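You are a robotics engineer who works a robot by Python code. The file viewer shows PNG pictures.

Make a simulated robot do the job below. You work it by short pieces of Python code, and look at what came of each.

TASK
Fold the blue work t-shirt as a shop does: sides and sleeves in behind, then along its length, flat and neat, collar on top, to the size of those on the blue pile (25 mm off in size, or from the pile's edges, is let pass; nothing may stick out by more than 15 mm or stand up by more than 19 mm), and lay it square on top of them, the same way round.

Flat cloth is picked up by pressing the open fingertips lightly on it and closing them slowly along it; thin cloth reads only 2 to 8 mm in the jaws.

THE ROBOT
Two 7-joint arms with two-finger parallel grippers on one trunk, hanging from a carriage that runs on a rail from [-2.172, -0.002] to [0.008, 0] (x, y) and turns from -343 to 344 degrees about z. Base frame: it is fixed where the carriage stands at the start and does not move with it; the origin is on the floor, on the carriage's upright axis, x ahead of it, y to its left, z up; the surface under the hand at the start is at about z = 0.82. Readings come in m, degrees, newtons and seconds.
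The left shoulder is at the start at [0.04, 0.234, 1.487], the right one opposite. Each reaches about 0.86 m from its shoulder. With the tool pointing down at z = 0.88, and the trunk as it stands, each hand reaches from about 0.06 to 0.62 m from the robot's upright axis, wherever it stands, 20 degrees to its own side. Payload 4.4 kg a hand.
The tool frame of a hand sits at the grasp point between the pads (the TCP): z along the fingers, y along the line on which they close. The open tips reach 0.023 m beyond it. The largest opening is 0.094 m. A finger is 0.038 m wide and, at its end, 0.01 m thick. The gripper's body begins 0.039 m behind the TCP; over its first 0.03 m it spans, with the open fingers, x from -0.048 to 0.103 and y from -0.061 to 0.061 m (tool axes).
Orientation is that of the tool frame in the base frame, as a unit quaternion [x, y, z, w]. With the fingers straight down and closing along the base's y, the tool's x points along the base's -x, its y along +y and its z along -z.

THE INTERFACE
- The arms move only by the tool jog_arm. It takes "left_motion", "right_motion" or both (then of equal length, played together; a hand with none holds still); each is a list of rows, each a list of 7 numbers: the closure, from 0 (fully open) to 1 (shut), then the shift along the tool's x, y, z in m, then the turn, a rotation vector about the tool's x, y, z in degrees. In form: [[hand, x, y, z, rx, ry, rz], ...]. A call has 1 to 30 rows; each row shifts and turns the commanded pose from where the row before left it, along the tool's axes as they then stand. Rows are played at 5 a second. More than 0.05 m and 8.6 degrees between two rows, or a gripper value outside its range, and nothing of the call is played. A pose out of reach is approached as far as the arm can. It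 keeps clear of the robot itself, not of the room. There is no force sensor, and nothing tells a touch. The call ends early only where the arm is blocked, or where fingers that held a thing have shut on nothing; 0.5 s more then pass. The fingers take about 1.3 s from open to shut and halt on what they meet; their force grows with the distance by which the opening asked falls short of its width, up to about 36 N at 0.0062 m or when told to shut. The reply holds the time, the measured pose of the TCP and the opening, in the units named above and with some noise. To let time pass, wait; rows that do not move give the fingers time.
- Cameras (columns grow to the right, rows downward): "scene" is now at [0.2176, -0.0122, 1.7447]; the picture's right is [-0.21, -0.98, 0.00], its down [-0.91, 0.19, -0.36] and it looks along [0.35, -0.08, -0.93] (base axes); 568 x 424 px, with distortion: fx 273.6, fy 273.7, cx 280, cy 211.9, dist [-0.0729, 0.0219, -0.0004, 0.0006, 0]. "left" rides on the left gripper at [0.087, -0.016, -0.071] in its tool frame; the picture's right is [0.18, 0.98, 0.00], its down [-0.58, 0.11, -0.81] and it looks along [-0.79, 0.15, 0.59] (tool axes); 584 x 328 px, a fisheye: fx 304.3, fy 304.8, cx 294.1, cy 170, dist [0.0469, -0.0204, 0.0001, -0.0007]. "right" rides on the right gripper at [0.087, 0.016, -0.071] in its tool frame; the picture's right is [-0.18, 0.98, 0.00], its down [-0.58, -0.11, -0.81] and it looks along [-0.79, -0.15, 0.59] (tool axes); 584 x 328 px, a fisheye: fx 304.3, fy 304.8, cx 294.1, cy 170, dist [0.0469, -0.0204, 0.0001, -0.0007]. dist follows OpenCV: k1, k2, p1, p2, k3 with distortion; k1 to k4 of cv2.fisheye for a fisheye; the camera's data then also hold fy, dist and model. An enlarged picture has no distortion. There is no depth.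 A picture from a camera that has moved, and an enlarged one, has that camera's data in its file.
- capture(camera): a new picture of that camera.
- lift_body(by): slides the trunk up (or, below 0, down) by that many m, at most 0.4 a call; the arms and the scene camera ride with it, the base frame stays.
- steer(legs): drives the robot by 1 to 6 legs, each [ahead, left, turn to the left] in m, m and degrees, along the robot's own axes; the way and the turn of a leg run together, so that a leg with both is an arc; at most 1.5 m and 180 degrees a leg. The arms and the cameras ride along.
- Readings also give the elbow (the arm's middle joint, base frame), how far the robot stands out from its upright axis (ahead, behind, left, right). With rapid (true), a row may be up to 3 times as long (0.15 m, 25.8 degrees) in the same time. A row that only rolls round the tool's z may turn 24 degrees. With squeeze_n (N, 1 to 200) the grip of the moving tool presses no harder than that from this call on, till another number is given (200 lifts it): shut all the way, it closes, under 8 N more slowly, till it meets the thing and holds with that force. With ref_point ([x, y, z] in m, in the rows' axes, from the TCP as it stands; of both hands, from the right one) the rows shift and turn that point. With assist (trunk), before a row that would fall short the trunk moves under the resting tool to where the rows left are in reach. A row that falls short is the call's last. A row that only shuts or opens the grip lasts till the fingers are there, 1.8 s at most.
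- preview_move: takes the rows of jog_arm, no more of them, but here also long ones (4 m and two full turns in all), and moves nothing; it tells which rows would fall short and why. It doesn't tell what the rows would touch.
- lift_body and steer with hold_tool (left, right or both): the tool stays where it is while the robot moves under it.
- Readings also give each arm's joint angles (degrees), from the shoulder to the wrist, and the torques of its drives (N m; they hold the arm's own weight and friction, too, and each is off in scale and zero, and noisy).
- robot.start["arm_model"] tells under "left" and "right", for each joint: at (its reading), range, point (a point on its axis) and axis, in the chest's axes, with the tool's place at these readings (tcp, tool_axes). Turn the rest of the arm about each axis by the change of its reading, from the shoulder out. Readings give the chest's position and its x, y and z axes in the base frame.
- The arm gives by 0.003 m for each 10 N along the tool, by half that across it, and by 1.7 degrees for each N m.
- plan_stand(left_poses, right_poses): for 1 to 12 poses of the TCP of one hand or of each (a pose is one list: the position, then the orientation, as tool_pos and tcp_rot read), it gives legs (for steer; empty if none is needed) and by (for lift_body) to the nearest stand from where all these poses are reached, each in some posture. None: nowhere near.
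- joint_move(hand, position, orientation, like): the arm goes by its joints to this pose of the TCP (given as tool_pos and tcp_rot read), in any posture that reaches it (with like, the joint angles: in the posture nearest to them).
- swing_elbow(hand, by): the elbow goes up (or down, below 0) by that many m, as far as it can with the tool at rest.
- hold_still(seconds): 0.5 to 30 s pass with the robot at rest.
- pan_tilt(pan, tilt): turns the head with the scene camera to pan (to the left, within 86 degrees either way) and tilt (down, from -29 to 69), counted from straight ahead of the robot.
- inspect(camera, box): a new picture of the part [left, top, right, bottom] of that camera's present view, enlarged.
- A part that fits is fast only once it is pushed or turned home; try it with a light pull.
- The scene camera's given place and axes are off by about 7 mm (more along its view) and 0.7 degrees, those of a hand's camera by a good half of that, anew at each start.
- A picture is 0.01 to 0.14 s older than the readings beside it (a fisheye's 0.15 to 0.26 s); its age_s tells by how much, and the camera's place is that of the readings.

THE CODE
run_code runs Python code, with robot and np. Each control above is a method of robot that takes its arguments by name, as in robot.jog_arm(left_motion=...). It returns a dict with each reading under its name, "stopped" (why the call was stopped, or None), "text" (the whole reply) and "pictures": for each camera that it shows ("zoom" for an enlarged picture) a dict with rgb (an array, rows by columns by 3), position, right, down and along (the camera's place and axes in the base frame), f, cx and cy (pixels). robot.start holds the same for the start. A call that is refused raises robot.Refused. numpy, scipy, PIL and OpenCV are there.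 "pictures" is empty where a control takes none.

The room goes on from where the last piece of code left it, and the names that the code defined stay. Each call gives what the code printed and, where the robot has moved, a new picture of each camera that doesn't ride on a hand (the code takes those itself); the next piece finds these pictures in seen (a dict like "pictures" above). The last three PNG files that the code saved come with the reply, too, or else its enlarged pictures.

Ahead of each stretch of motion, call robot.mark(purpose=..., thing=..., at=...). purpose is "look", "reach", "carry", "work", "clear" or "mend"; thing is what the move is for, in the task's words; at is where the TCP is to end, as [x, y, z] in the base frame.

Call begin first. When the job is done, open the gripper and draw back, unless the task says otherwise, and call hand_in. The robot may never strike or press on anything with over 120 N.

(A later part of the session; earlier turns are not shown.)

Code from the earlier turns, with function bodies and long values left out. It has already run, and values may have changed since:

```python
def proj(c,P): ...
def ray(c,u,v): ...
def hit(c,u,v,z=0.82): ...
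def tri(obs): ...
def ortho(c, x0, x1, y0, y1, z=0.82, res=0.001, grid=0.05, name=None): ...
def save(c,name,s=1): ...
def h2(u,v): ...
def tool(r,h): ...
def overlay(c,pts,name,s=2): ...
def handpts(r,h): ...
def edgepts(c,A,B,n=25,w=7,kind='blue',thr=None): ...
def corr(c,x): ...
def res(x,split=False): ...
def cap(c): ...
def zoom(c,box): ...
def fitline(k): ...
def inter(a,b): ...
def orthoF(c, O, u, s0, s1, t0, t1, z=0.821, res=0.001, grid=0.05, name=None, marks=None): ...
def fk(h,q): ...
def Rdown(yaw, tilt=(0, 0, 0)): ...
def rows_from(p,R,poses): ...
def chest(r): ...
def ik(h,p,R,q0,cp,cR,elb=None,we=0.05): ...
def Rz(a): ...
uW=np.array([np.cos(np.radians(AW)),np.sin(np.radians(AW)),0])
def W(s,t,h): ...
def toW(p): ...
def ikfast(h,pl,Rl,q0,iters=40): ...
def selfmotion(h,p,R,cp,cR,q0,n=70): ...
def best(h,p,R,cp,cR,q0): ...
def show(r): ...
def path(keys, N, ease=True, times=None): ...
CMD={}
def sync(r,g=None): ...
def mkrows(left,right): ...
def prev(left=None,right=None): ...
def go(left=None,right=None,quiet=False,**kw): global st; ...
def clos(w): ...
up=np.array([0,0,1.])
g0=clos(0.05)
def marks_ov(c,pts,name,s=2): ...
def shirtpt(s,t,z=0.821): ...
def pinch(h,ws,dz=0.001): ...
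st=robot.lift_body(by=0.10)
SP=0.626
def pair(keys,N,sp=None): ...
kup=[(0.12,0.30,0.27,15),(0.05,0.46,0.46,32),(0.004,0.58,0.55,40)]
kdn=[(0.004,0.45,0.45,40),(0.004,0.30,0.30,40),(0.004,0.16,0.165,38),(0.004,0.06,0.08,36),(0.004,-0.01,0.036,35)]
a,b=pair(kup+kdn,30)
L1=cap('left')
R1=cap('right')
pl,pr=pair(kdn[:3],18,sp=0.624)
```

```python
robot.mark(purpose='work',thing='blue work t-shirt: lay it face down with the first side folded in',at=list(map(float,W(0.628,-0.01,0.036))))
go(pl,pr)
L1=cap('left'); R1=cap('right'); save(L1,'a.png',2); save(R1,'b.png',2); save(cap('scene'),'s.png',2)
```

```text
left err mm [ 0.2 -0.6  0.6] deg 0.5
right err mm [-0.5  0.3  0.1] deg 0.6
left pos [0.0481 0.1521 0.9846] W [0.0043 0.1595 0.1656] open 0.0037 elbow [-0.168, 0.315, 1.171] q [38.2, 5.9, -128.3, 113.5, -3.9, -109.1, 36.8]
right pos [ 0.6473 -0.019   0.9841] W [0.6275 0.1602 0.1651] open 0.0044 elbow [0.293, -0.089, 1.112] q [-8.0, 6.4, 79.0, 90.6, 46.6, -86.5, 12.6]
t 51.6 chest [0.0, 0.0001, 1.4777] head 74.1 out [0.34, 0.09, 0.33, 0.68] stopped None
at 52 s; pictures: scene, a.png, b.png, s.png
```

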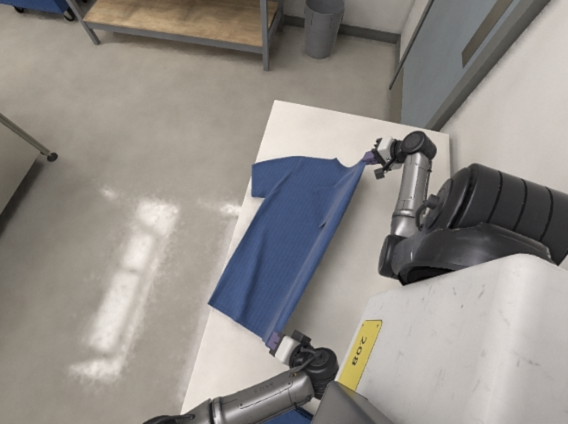

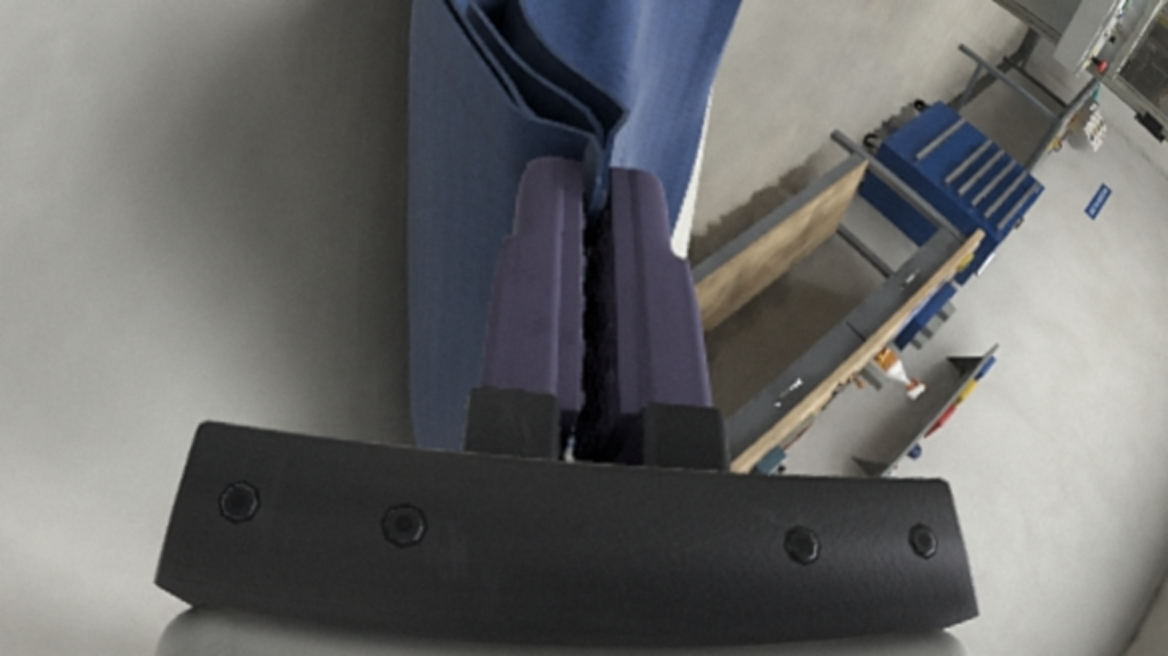

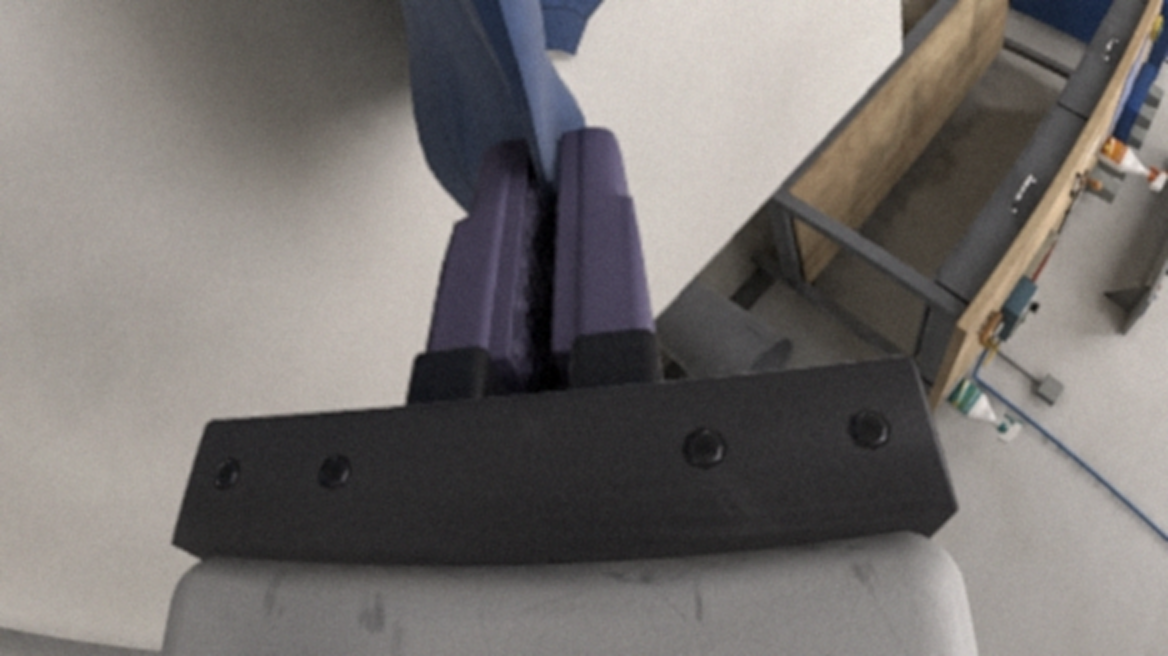

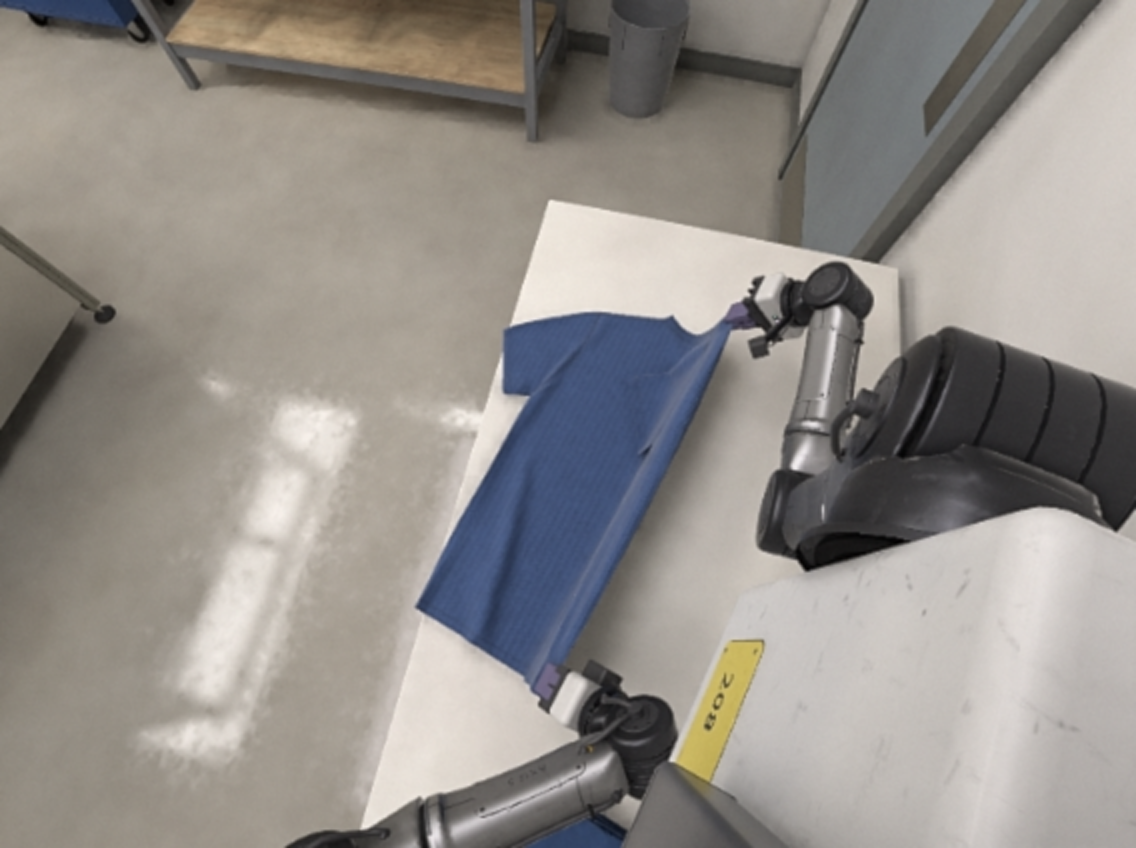

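```python
pl,pr=pair([(0.004,0.07,0.075,36),(0.004,0.02,0.042,35),(0.004,-0.02,0.033,35)],12,sp=0.624); prev(pl,pr)
go(pl,pr)
L1=cap('left'); R1=cap('right'); save(L1,'a.png',2); save(R1,'b.png',2); S=cap('scene')
orthoF(S,[0,0],uW[:2],-0.15,0.8,-0.15,0.6,z=0.824,name='o.png');
```

```text
left_motion 12 max step 0.026 rot 0.4
right_motion 12 max step 0.026 rot 0.4
every row is in reach
left err mm [1.2 0.7 0.1] deg 0.7
right err mm [-0.4  1.3 -0.8] deg 0.5
left pos [-0.0005 -0.0196  0.8521] W [ 0.0049 -0.019   0.0331] open 0.0037 elbow [-0.232, 0.114, 1.102] q [3.4, 7.1, -121.4, 82.2, -30.3, -94.4, 34.4]
right pos [ 0.5978 -0.191   0.8512] W [ 0.6273 -0.0188  0.0322] open 0.0044 elbow [0.307, -0.165, 1.135] q [-18.8, 11.6, 87.4, 55.3, 57.7, -74.7, -18.0]
t 55.1 chest [0.0, 0.0003, 1.4772] head 74.1 out [0.25, 0.18, 0.33, 0.68] stopped None
at 55 s; pictures: scene, a.png, b.png, o.png
```

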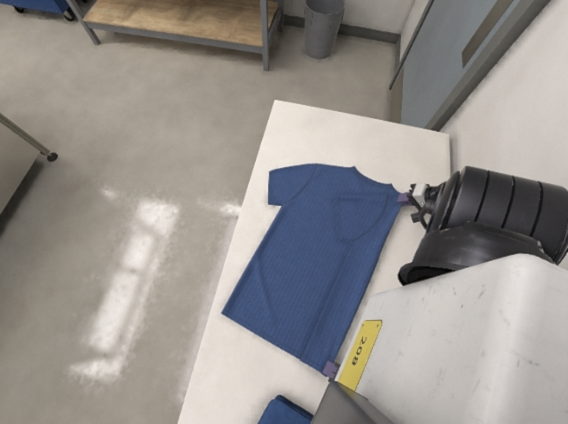

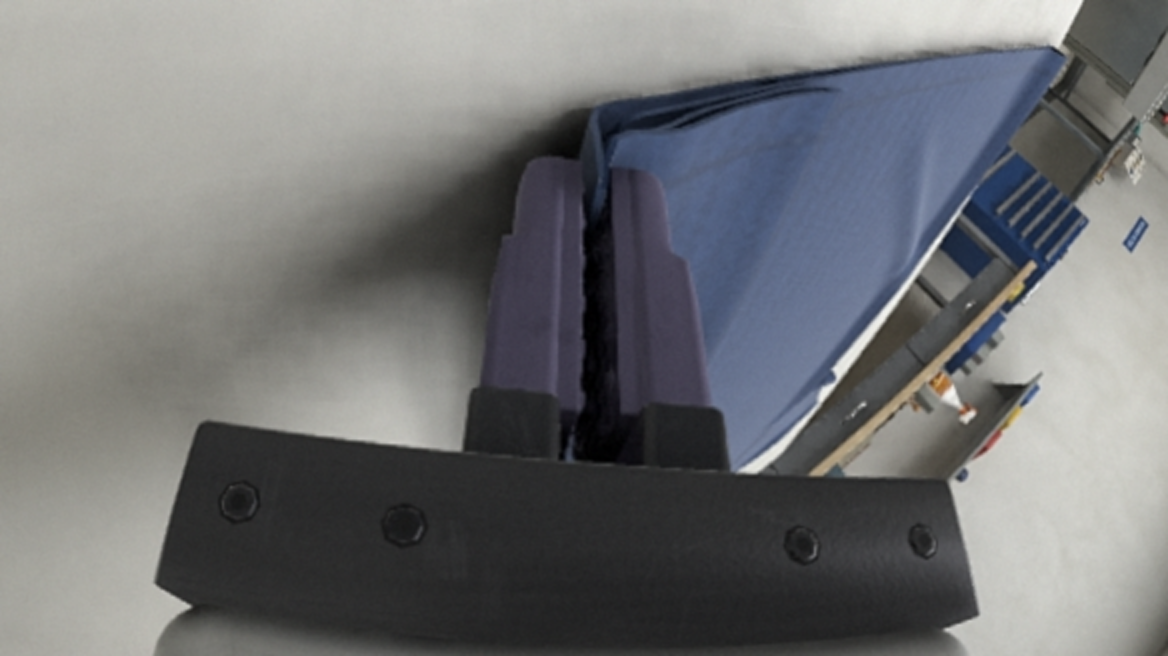

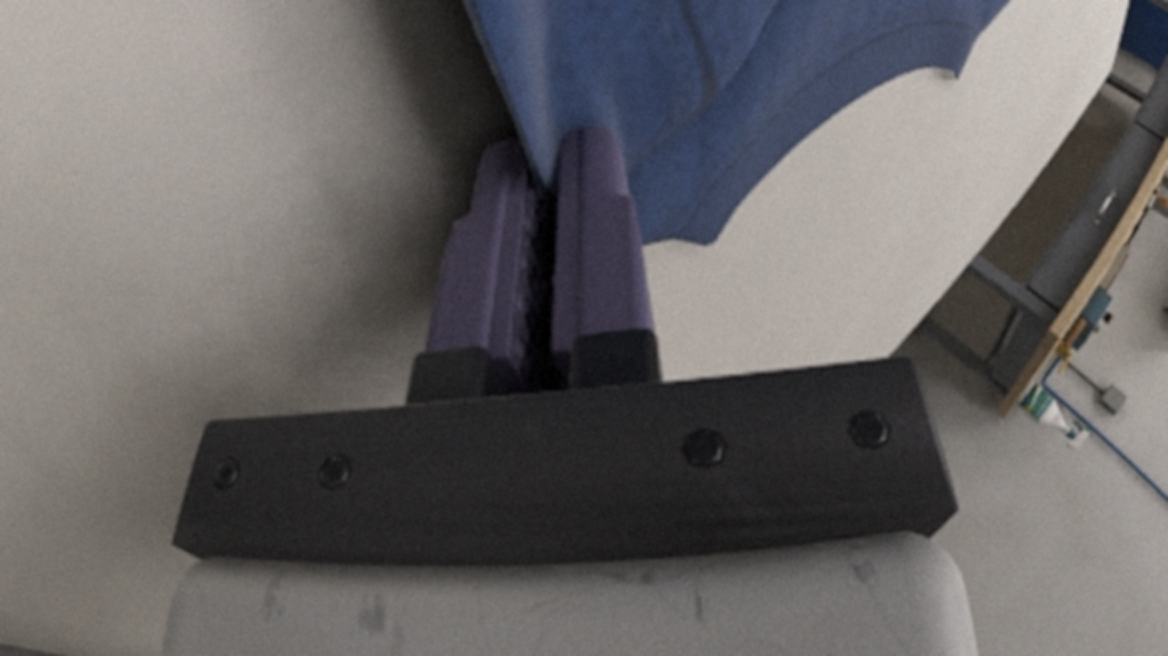

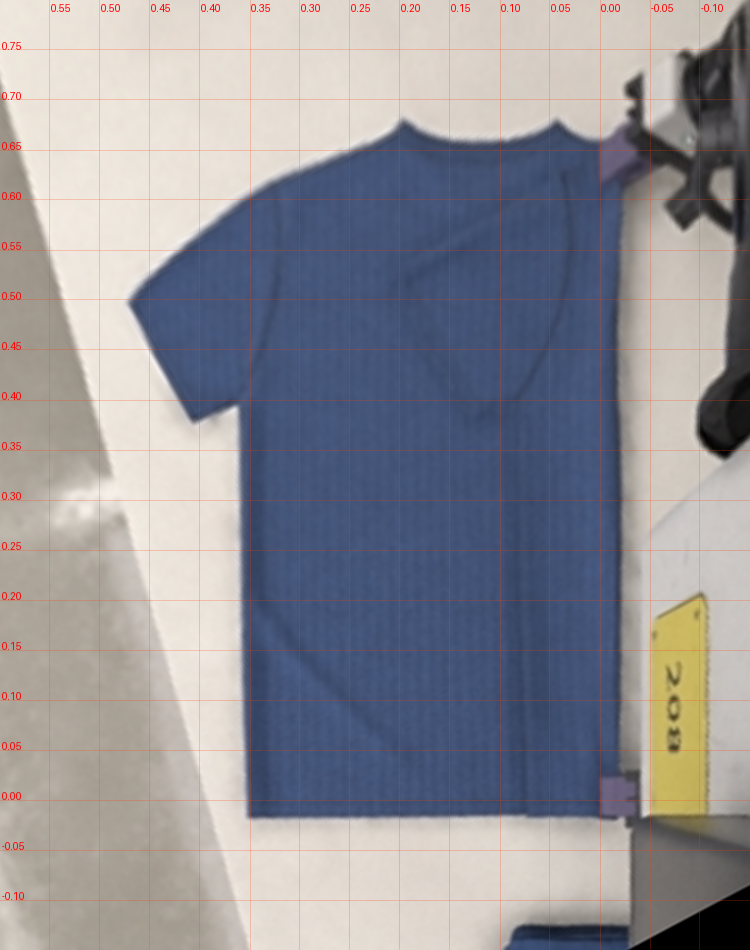

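```python
robot.mark(purpose='clear',thing='blue work t-shirt',at=list(map(float,W(0.60,-0.01,0.13))))
def release(h,w=0.018,back=0.028,rise=0.003):
    g,p,R=CMD[h]; z=R[:,2]
    return [(clos(w),p+up*rise*0.3,R),(clos(w),p+up*rise,R),(clos(w),p+up*(rise+0.002)-z*back*0.4,R),(clos(w),p+up*(rise+0.008)-z*back,R)]
pl=release('left'); pr=release('right')
pl+=path([pl[-1],(clos(0.03),W(0.004,-0.03,0.095),Rdown(164,uW*28)),(g0,W(0.004,0.02,0.13),Rdown(164,uW*15))],6,ease=False)
pr+=path([pr[-1],(clos(0.03),W(0.622,-0.03,0.095),Rdown(164,uW*28)),(g0,W(0.615,0.0,0.13),Rdown(164,uW*15))],6,ease=False)
prev(pl,pr); go(pl,pr)
S=cap('scene')
orthoF(S,[0,0],uW[:2],-0.15,0.8,-0.15,0.6,z=0.824,name='o.png');
save(zoom('scene',[210,150,430,390]),'z.png',2); L1=cap('left'); save(L1,'a.png',2)
```

```text
left_motion 10 max step 0.022 rot 3.6
right_motion 10 max step 0.022 rot 3.5
every row is in reach
left err mm [ 0.6 -0.6  0.5] deg 0.5
right err mm [-0.3  0.6 -0.4] deg 0.3
left pos [0.01   0.0175 0.9495] W [0.0048 0.0196 0.1305] open 0.05 elbow [-0.272, 0.16, 1.11] q [7.6, 15.4, -109.0, 111.7, -12.5, -99.5, 16.6]
right pos [ 0.5909 -0.1689  0.9486] W [0.6146 0.0005 0.1296] open 0.05 elbow [0.255, -0.169, 1.13] q [-21.8, 4.1, 80.1, 90.6, 37.1, -87.6, 11.0]
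t 58.1 chest [-0.0001, -0.0001, 1.477] head 74.1 out [0.25, 0.16, 0.37, 0.66] stopped None
at 58 s; pictures: scene, o.png, z.png, a.png
```

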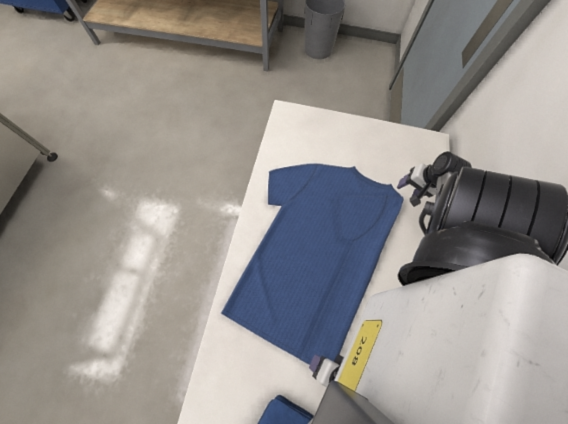

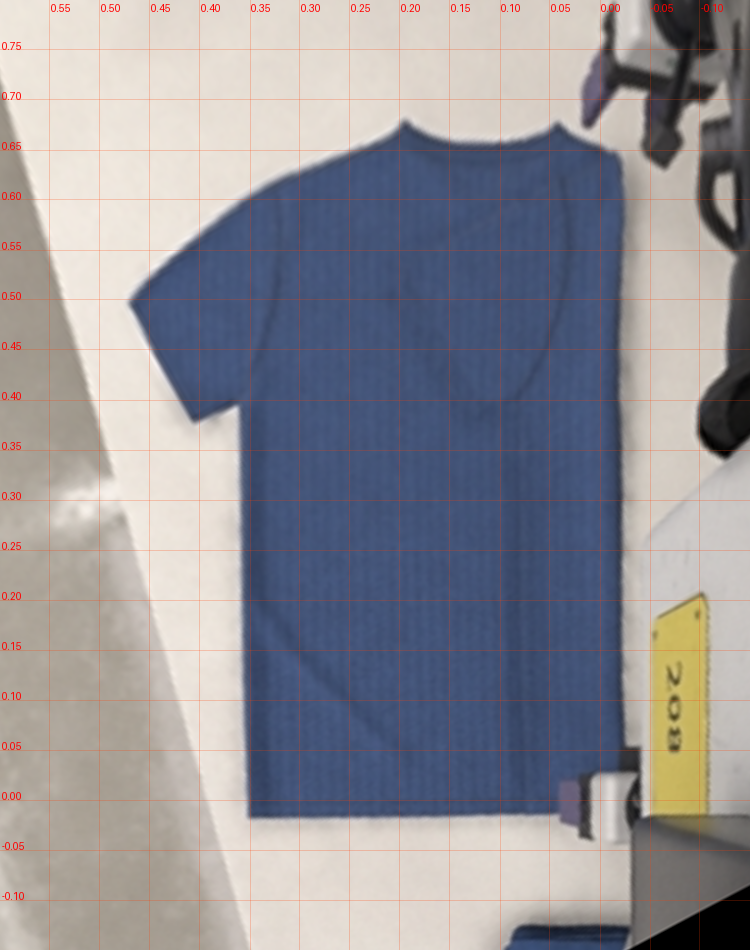

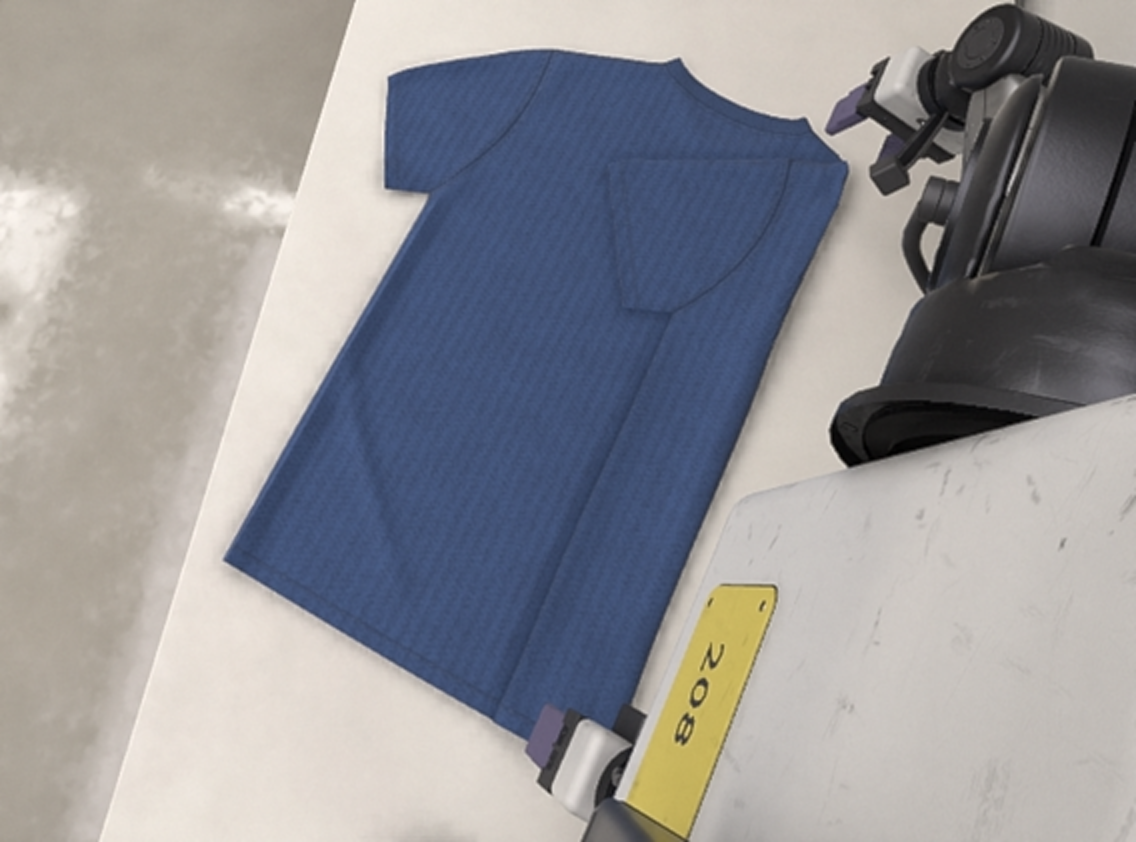

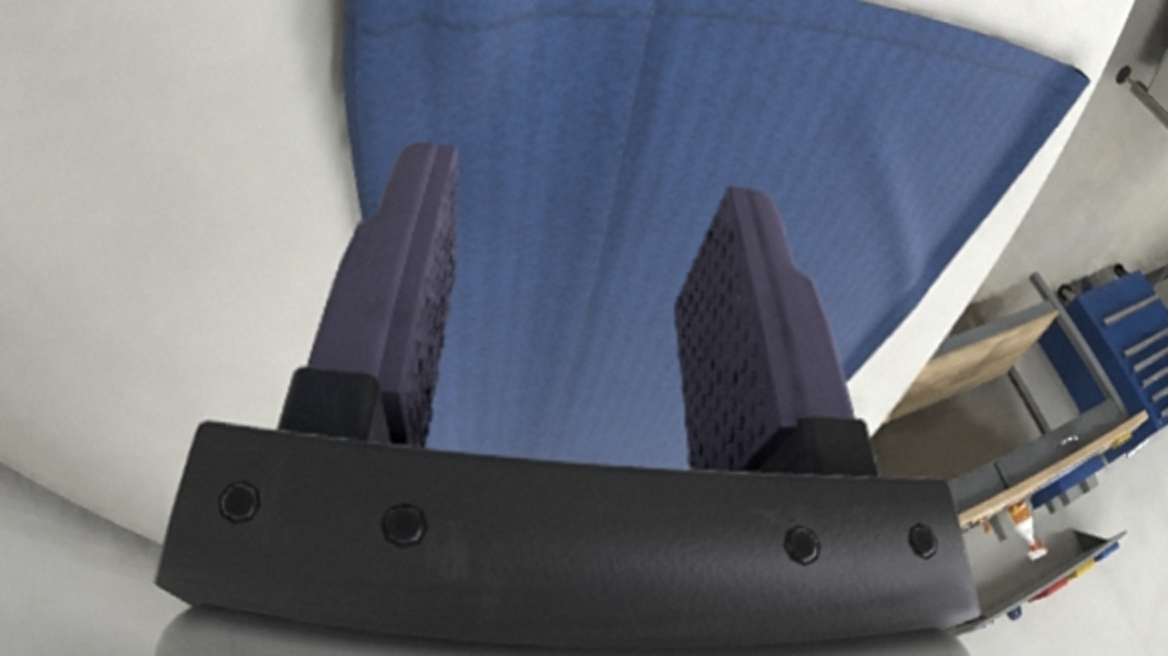

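```python
Zs=zoom('scene',[258,155,338,215]); save(Zs,'z.png',2)
Zh=zoom('scene',[212,270,302,350]); save(Zh,'a.png',2)
R1=cap('right'); save(R1,'b.png',2)
```

```text
at 58 s; pictures: z.png, a.png, b.png
```

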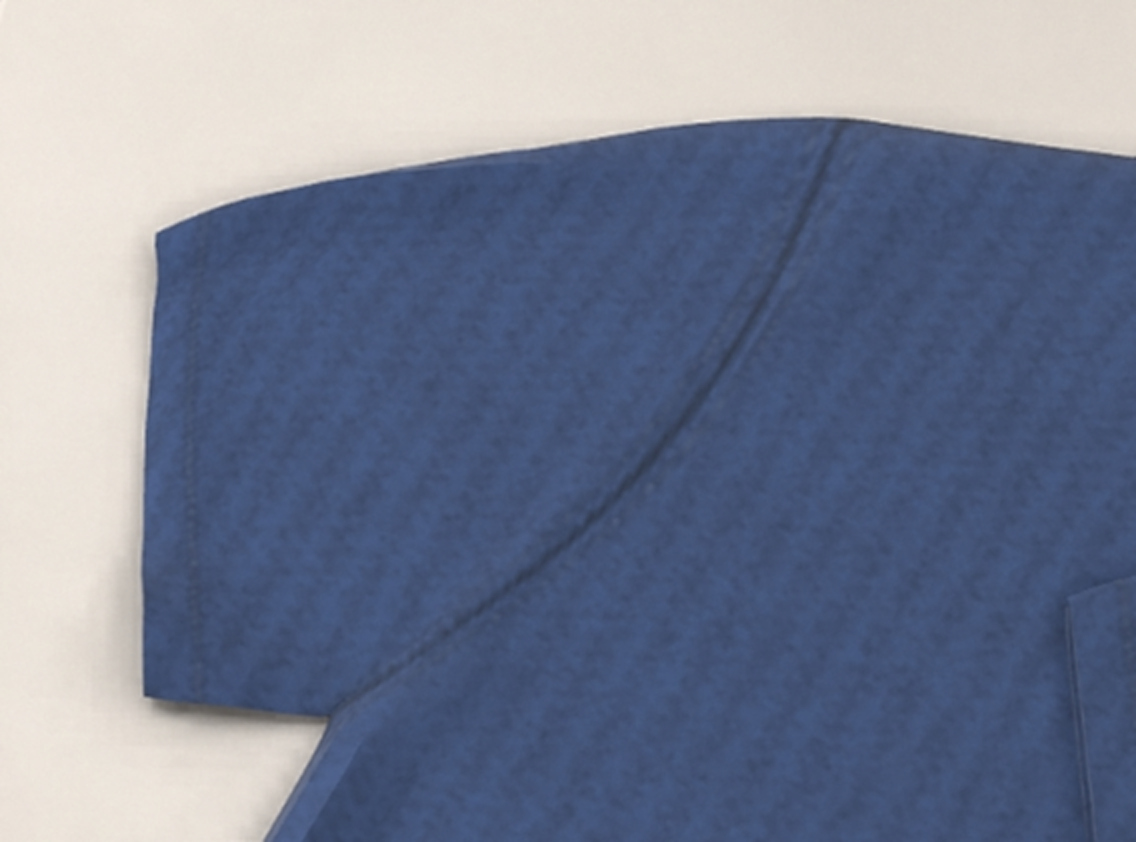

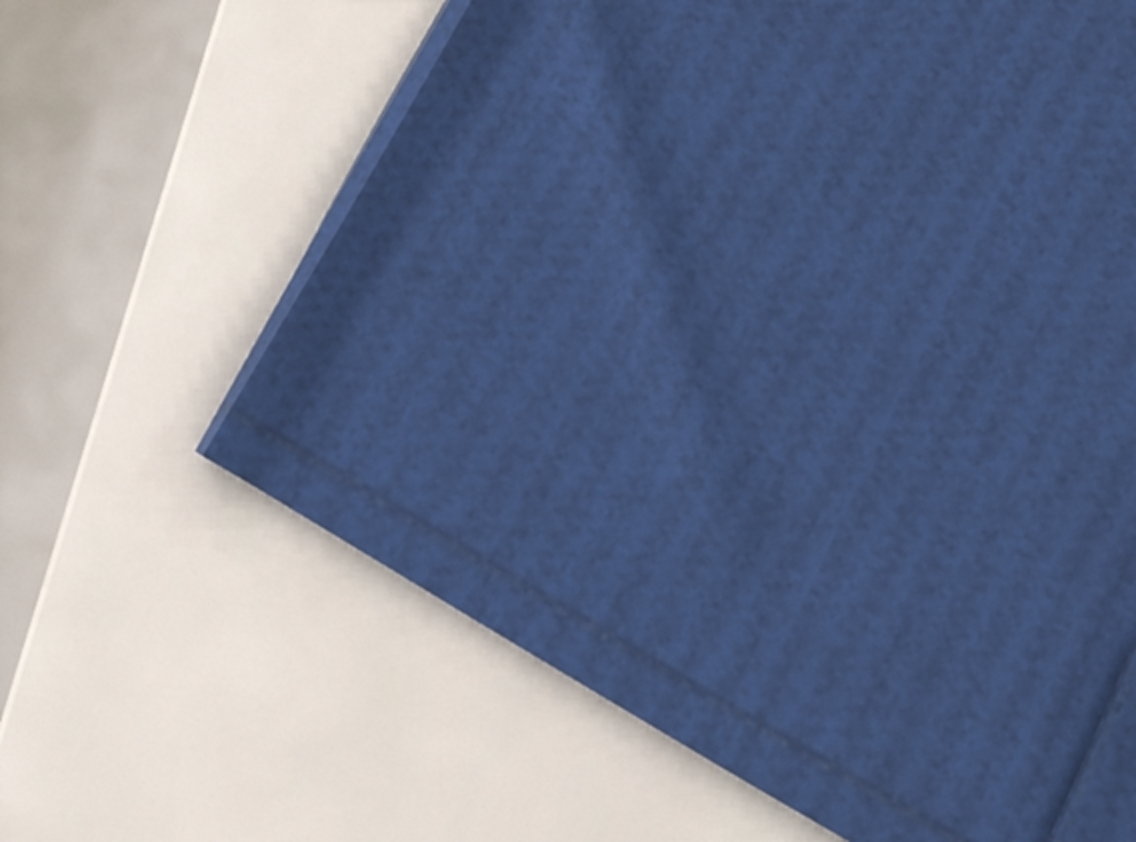

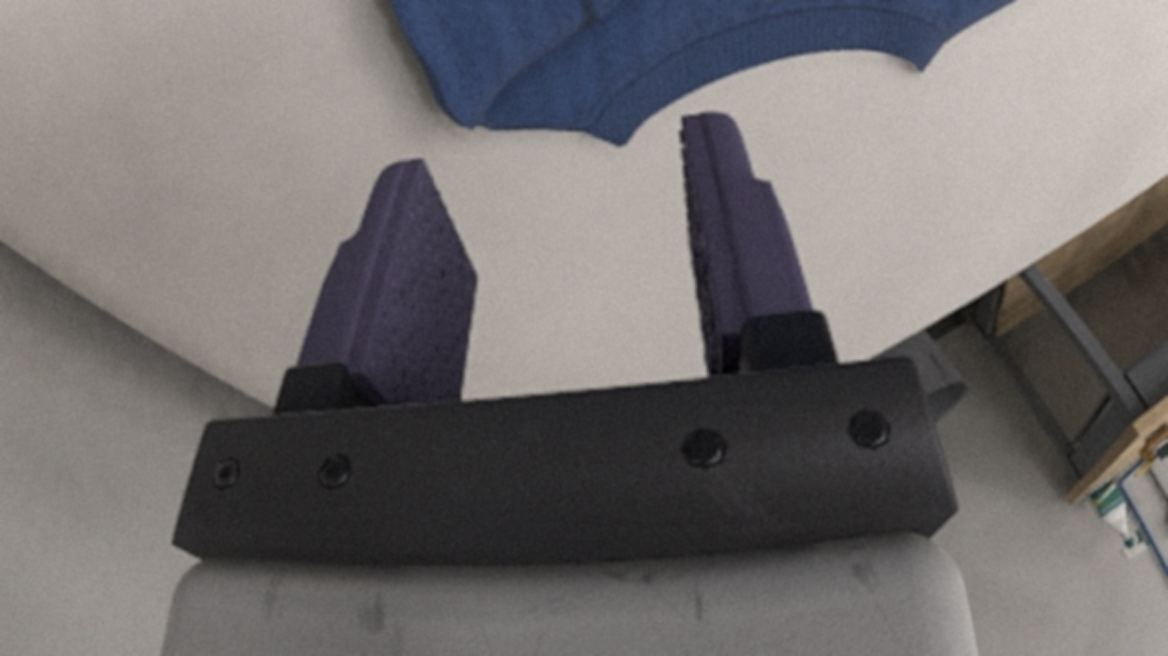

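```python
RW=Rdown(164)
A1=W(0.009,0.319,0.0235); B1=W(0.495,0.428,0.0235)
robot.mark(purpose='reach',thing='blue work t-shirt, second side: hem corner and sleeve',at=list(map(float,B1)))
pl=path([CMD['left'],(g0,W(0.007,0.22,0.125),Rdown(164,uW*4)),(g0,A1+up*0.04,RW)],14)
pr=path([CMD['right'],(g0,W(0.53,0.30,0.125),Rdown(164,uW*4)),(g0,B1+up*0.04,RW)],14)
prev(pl+[(g0,A1,RW)],pr+[(g0,B1,RW)]); go(pl,pr)
L1=cap('left'); R1=cap('right'); save(L1,'a.png',2); save(R1,'b.png',2)
```

```text
left_motion 15 max step 0.040 rot 1.6
right_motion 15 max step 0.043 rot 1.5
every row is in reach
left err mm [-0.2  0.3  1.1] deg 0.6
right err mm [0.5 1.4 1.3] deg 0.6
left pos [0.0964 0.3045 0.8836] W [0.0087 0.3193 0.0646] open 0.05 elbow [-0.213, 0.293, 1.153] q [29.0, 12.4, -84.5, 82.6, 30.5, -75.3, -14.8]
right pos [0.5943 0.2764 0.8838] W [0.4951 0.4295 0.0648] open 0.05 elbow [0.333, 0.099, 1.136] q [19.7, 5.8, 43.2, 60.8, -9.4, -78.8, 49.5]
t 61.5 chest [-0.0, 0.0001, 1.4775] head 74.1 out [0.48, 0.09, 0.35, 0.55] stopped None
at 62 s; pictures: scene, a.png, b.png
```

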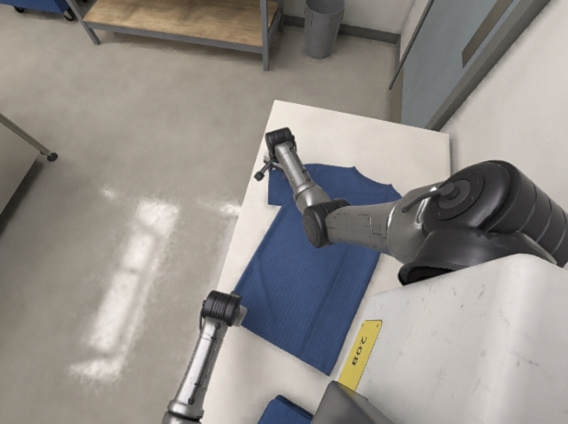

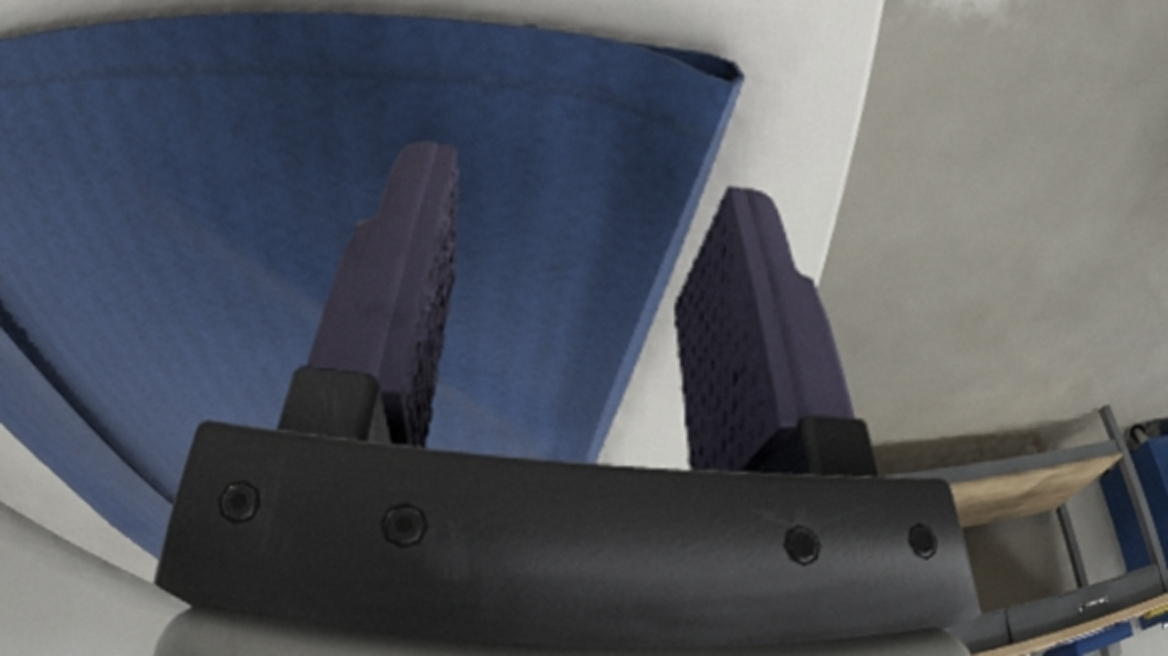

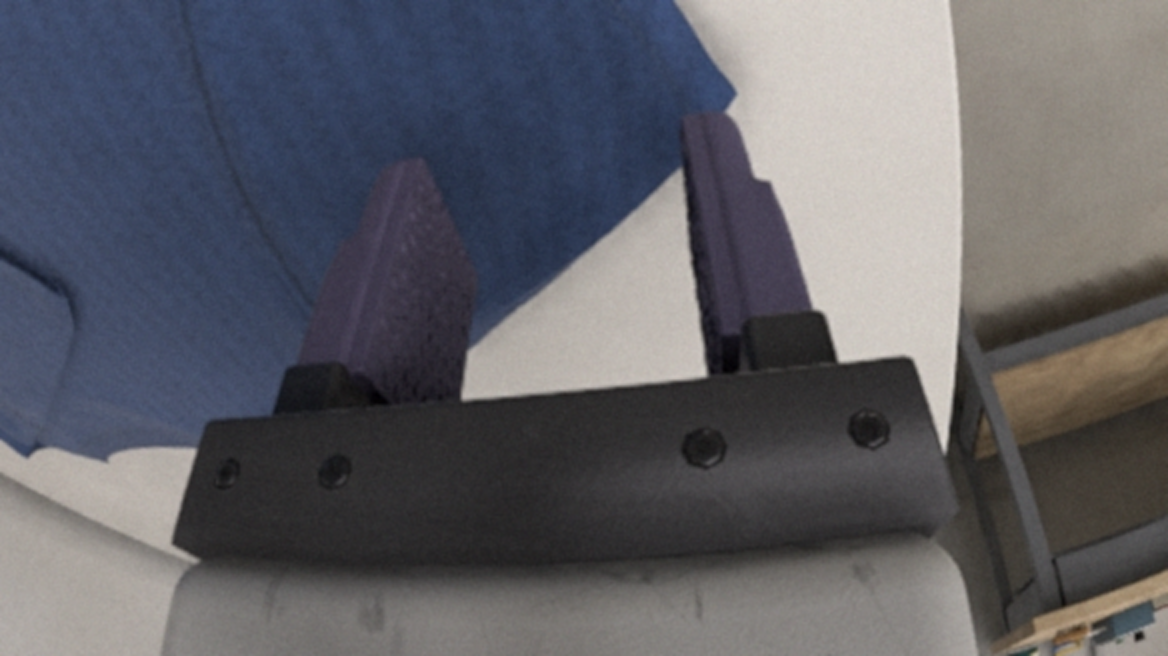

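```python
ZL=zoom('left',[250,0,400,80]); save(ZL,'a.png',2)
ZR=zoom('right',[280,0,420,110]); save(ZR,'b.png',2)
print('corner',[toW(hit(L1,*h2(743,76),z=z)) for z in(0.822,0.83)])
P,e=tri([(L1,*h2(743,76)),(Zh,*h2(196,451))]); print(toW(P),e)
P,e=tri([(R1,*h2(736,94)),(Zs,*h2(156,234))]); print(toW(P),e)
P,e=tri([(R1,*h2(736,94)),(Zs,*h2(156,234))]); print(toW(hit(Zs,*h2(144,696),z=0.83)))
S=cap('scene'); orthoF(S,[0,0],uW[:2],-0.15,0.8,-0.15,0.6,z=0.824,name='o.png');
```

```text
corner [array([-0.0138,  0.354 ,  0.003 ]), array([-0.0177,  0.3508,  0.011 ])]
[-0.018   0.3502  0.0119] [array([-0.6, -0. ]), array([-0.4, -0.1])]
[0.4923 0.4685 0.0115] [array([0.6, 0.6]), array([0.2, 0.8])]
[0.3738 0.4044 0.011 ]
at 62 s; pictures: a.png, b.png, o.png
```

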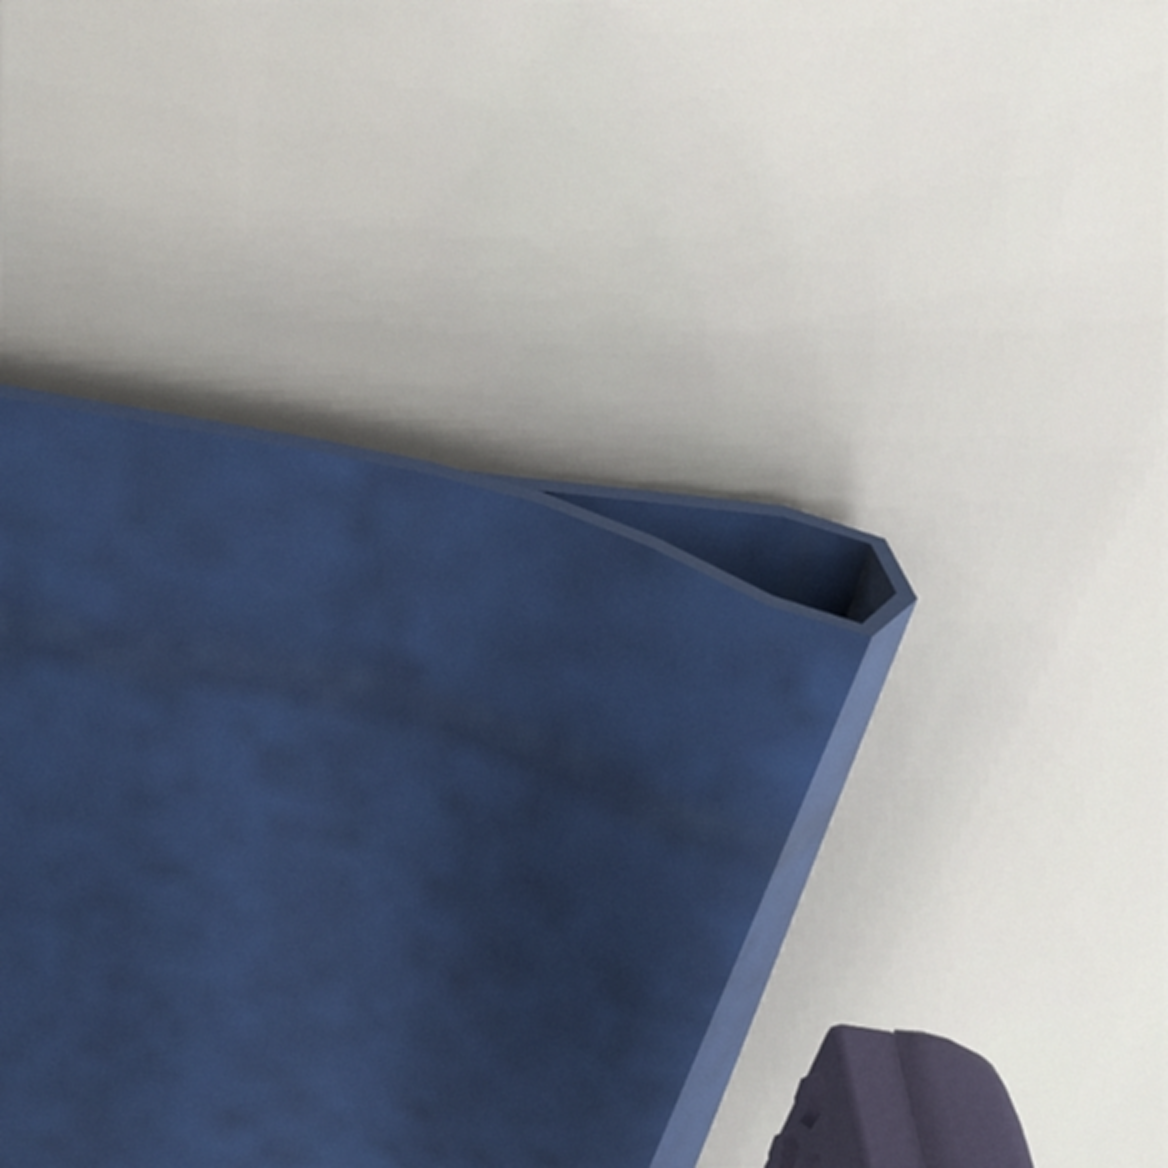

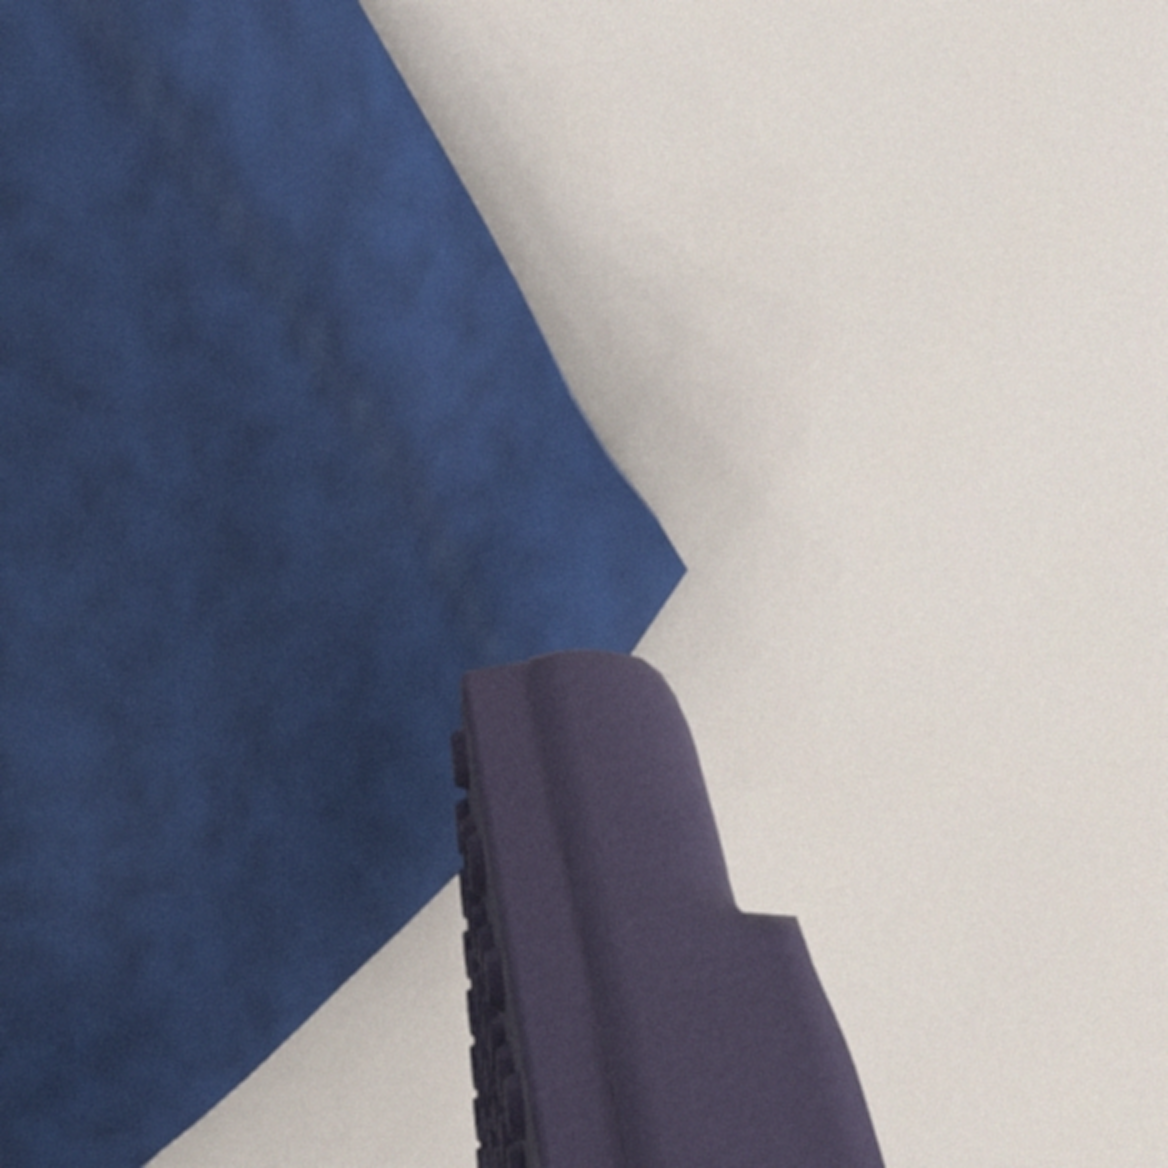

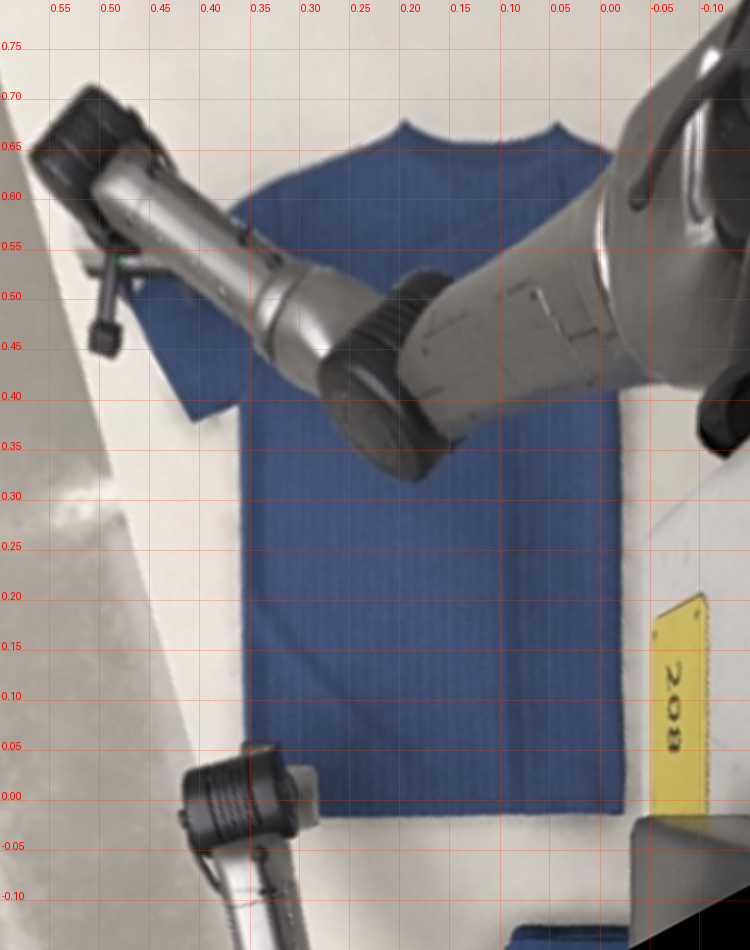

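```python
RE=Rdown(164,uW*-1)
A1=W(0.006,0.332,0.0230); B1=W(0.490,0.447,0.0230)
robot.mark(purpose='reach',thing='blue work t-shirt, second side: hem corner and sleeve',at=list(map(float,B1)))
def down(h,T,R,g):
    p=CMD[h][1]; H=p[2]-T[2]; out=[]
    for a,b in((0.5,0.8),(0.9,0.55),(1,0.3),(1,0.1),(1,0)):
        q=p+(T-p)*a; q[2]=T[2]+H*b; out.append((g,q,R))
    return out
go(down('left',A1,RE,g0),down('right',B1,RE,g0))
print(st['left_joint torques'],st['right_joint torques'])
L1=cap('left'); R1=cap('right'); save(L1,'a.png',2); save(R1,'b.png',2)
```

```text
left err mm [0.  0.4 3.1] deg 0.6
right err mm [2.1 2.5 3.1] deg 0.4
left pos [0.0973 0.3179 0.8451] W [0.0059 0.3324 0.0261] open 0.05 elbow [-0.195, 0.285, 1.15] q [28.4, 9.4, -84.0, 71.6, 32.2, -69.0, -19.2]
right pos [0.5963 0.2971 0.8451] W [0.4913 0.45   0.0261] open 0.0503 elbow [0.366, 0.122, 1.158] q [25.4, 9.8, 41.9, 42.2, -11.1, -68.6, 52.8]
t 62.8 chest [0.0001, 0.0003, 1.4778] head 74.1 out [0.51, 0.09, 0.34, 0.55] stopped None
[10.52, -4.12, 4.1, 4.45, -0.1, 0.15, -0.07] [12.9, 6.72, -0.91, 6.07, 0.08, 0.3, -0.23]
at 63 s; pictures: scene, a.png, b.png
```

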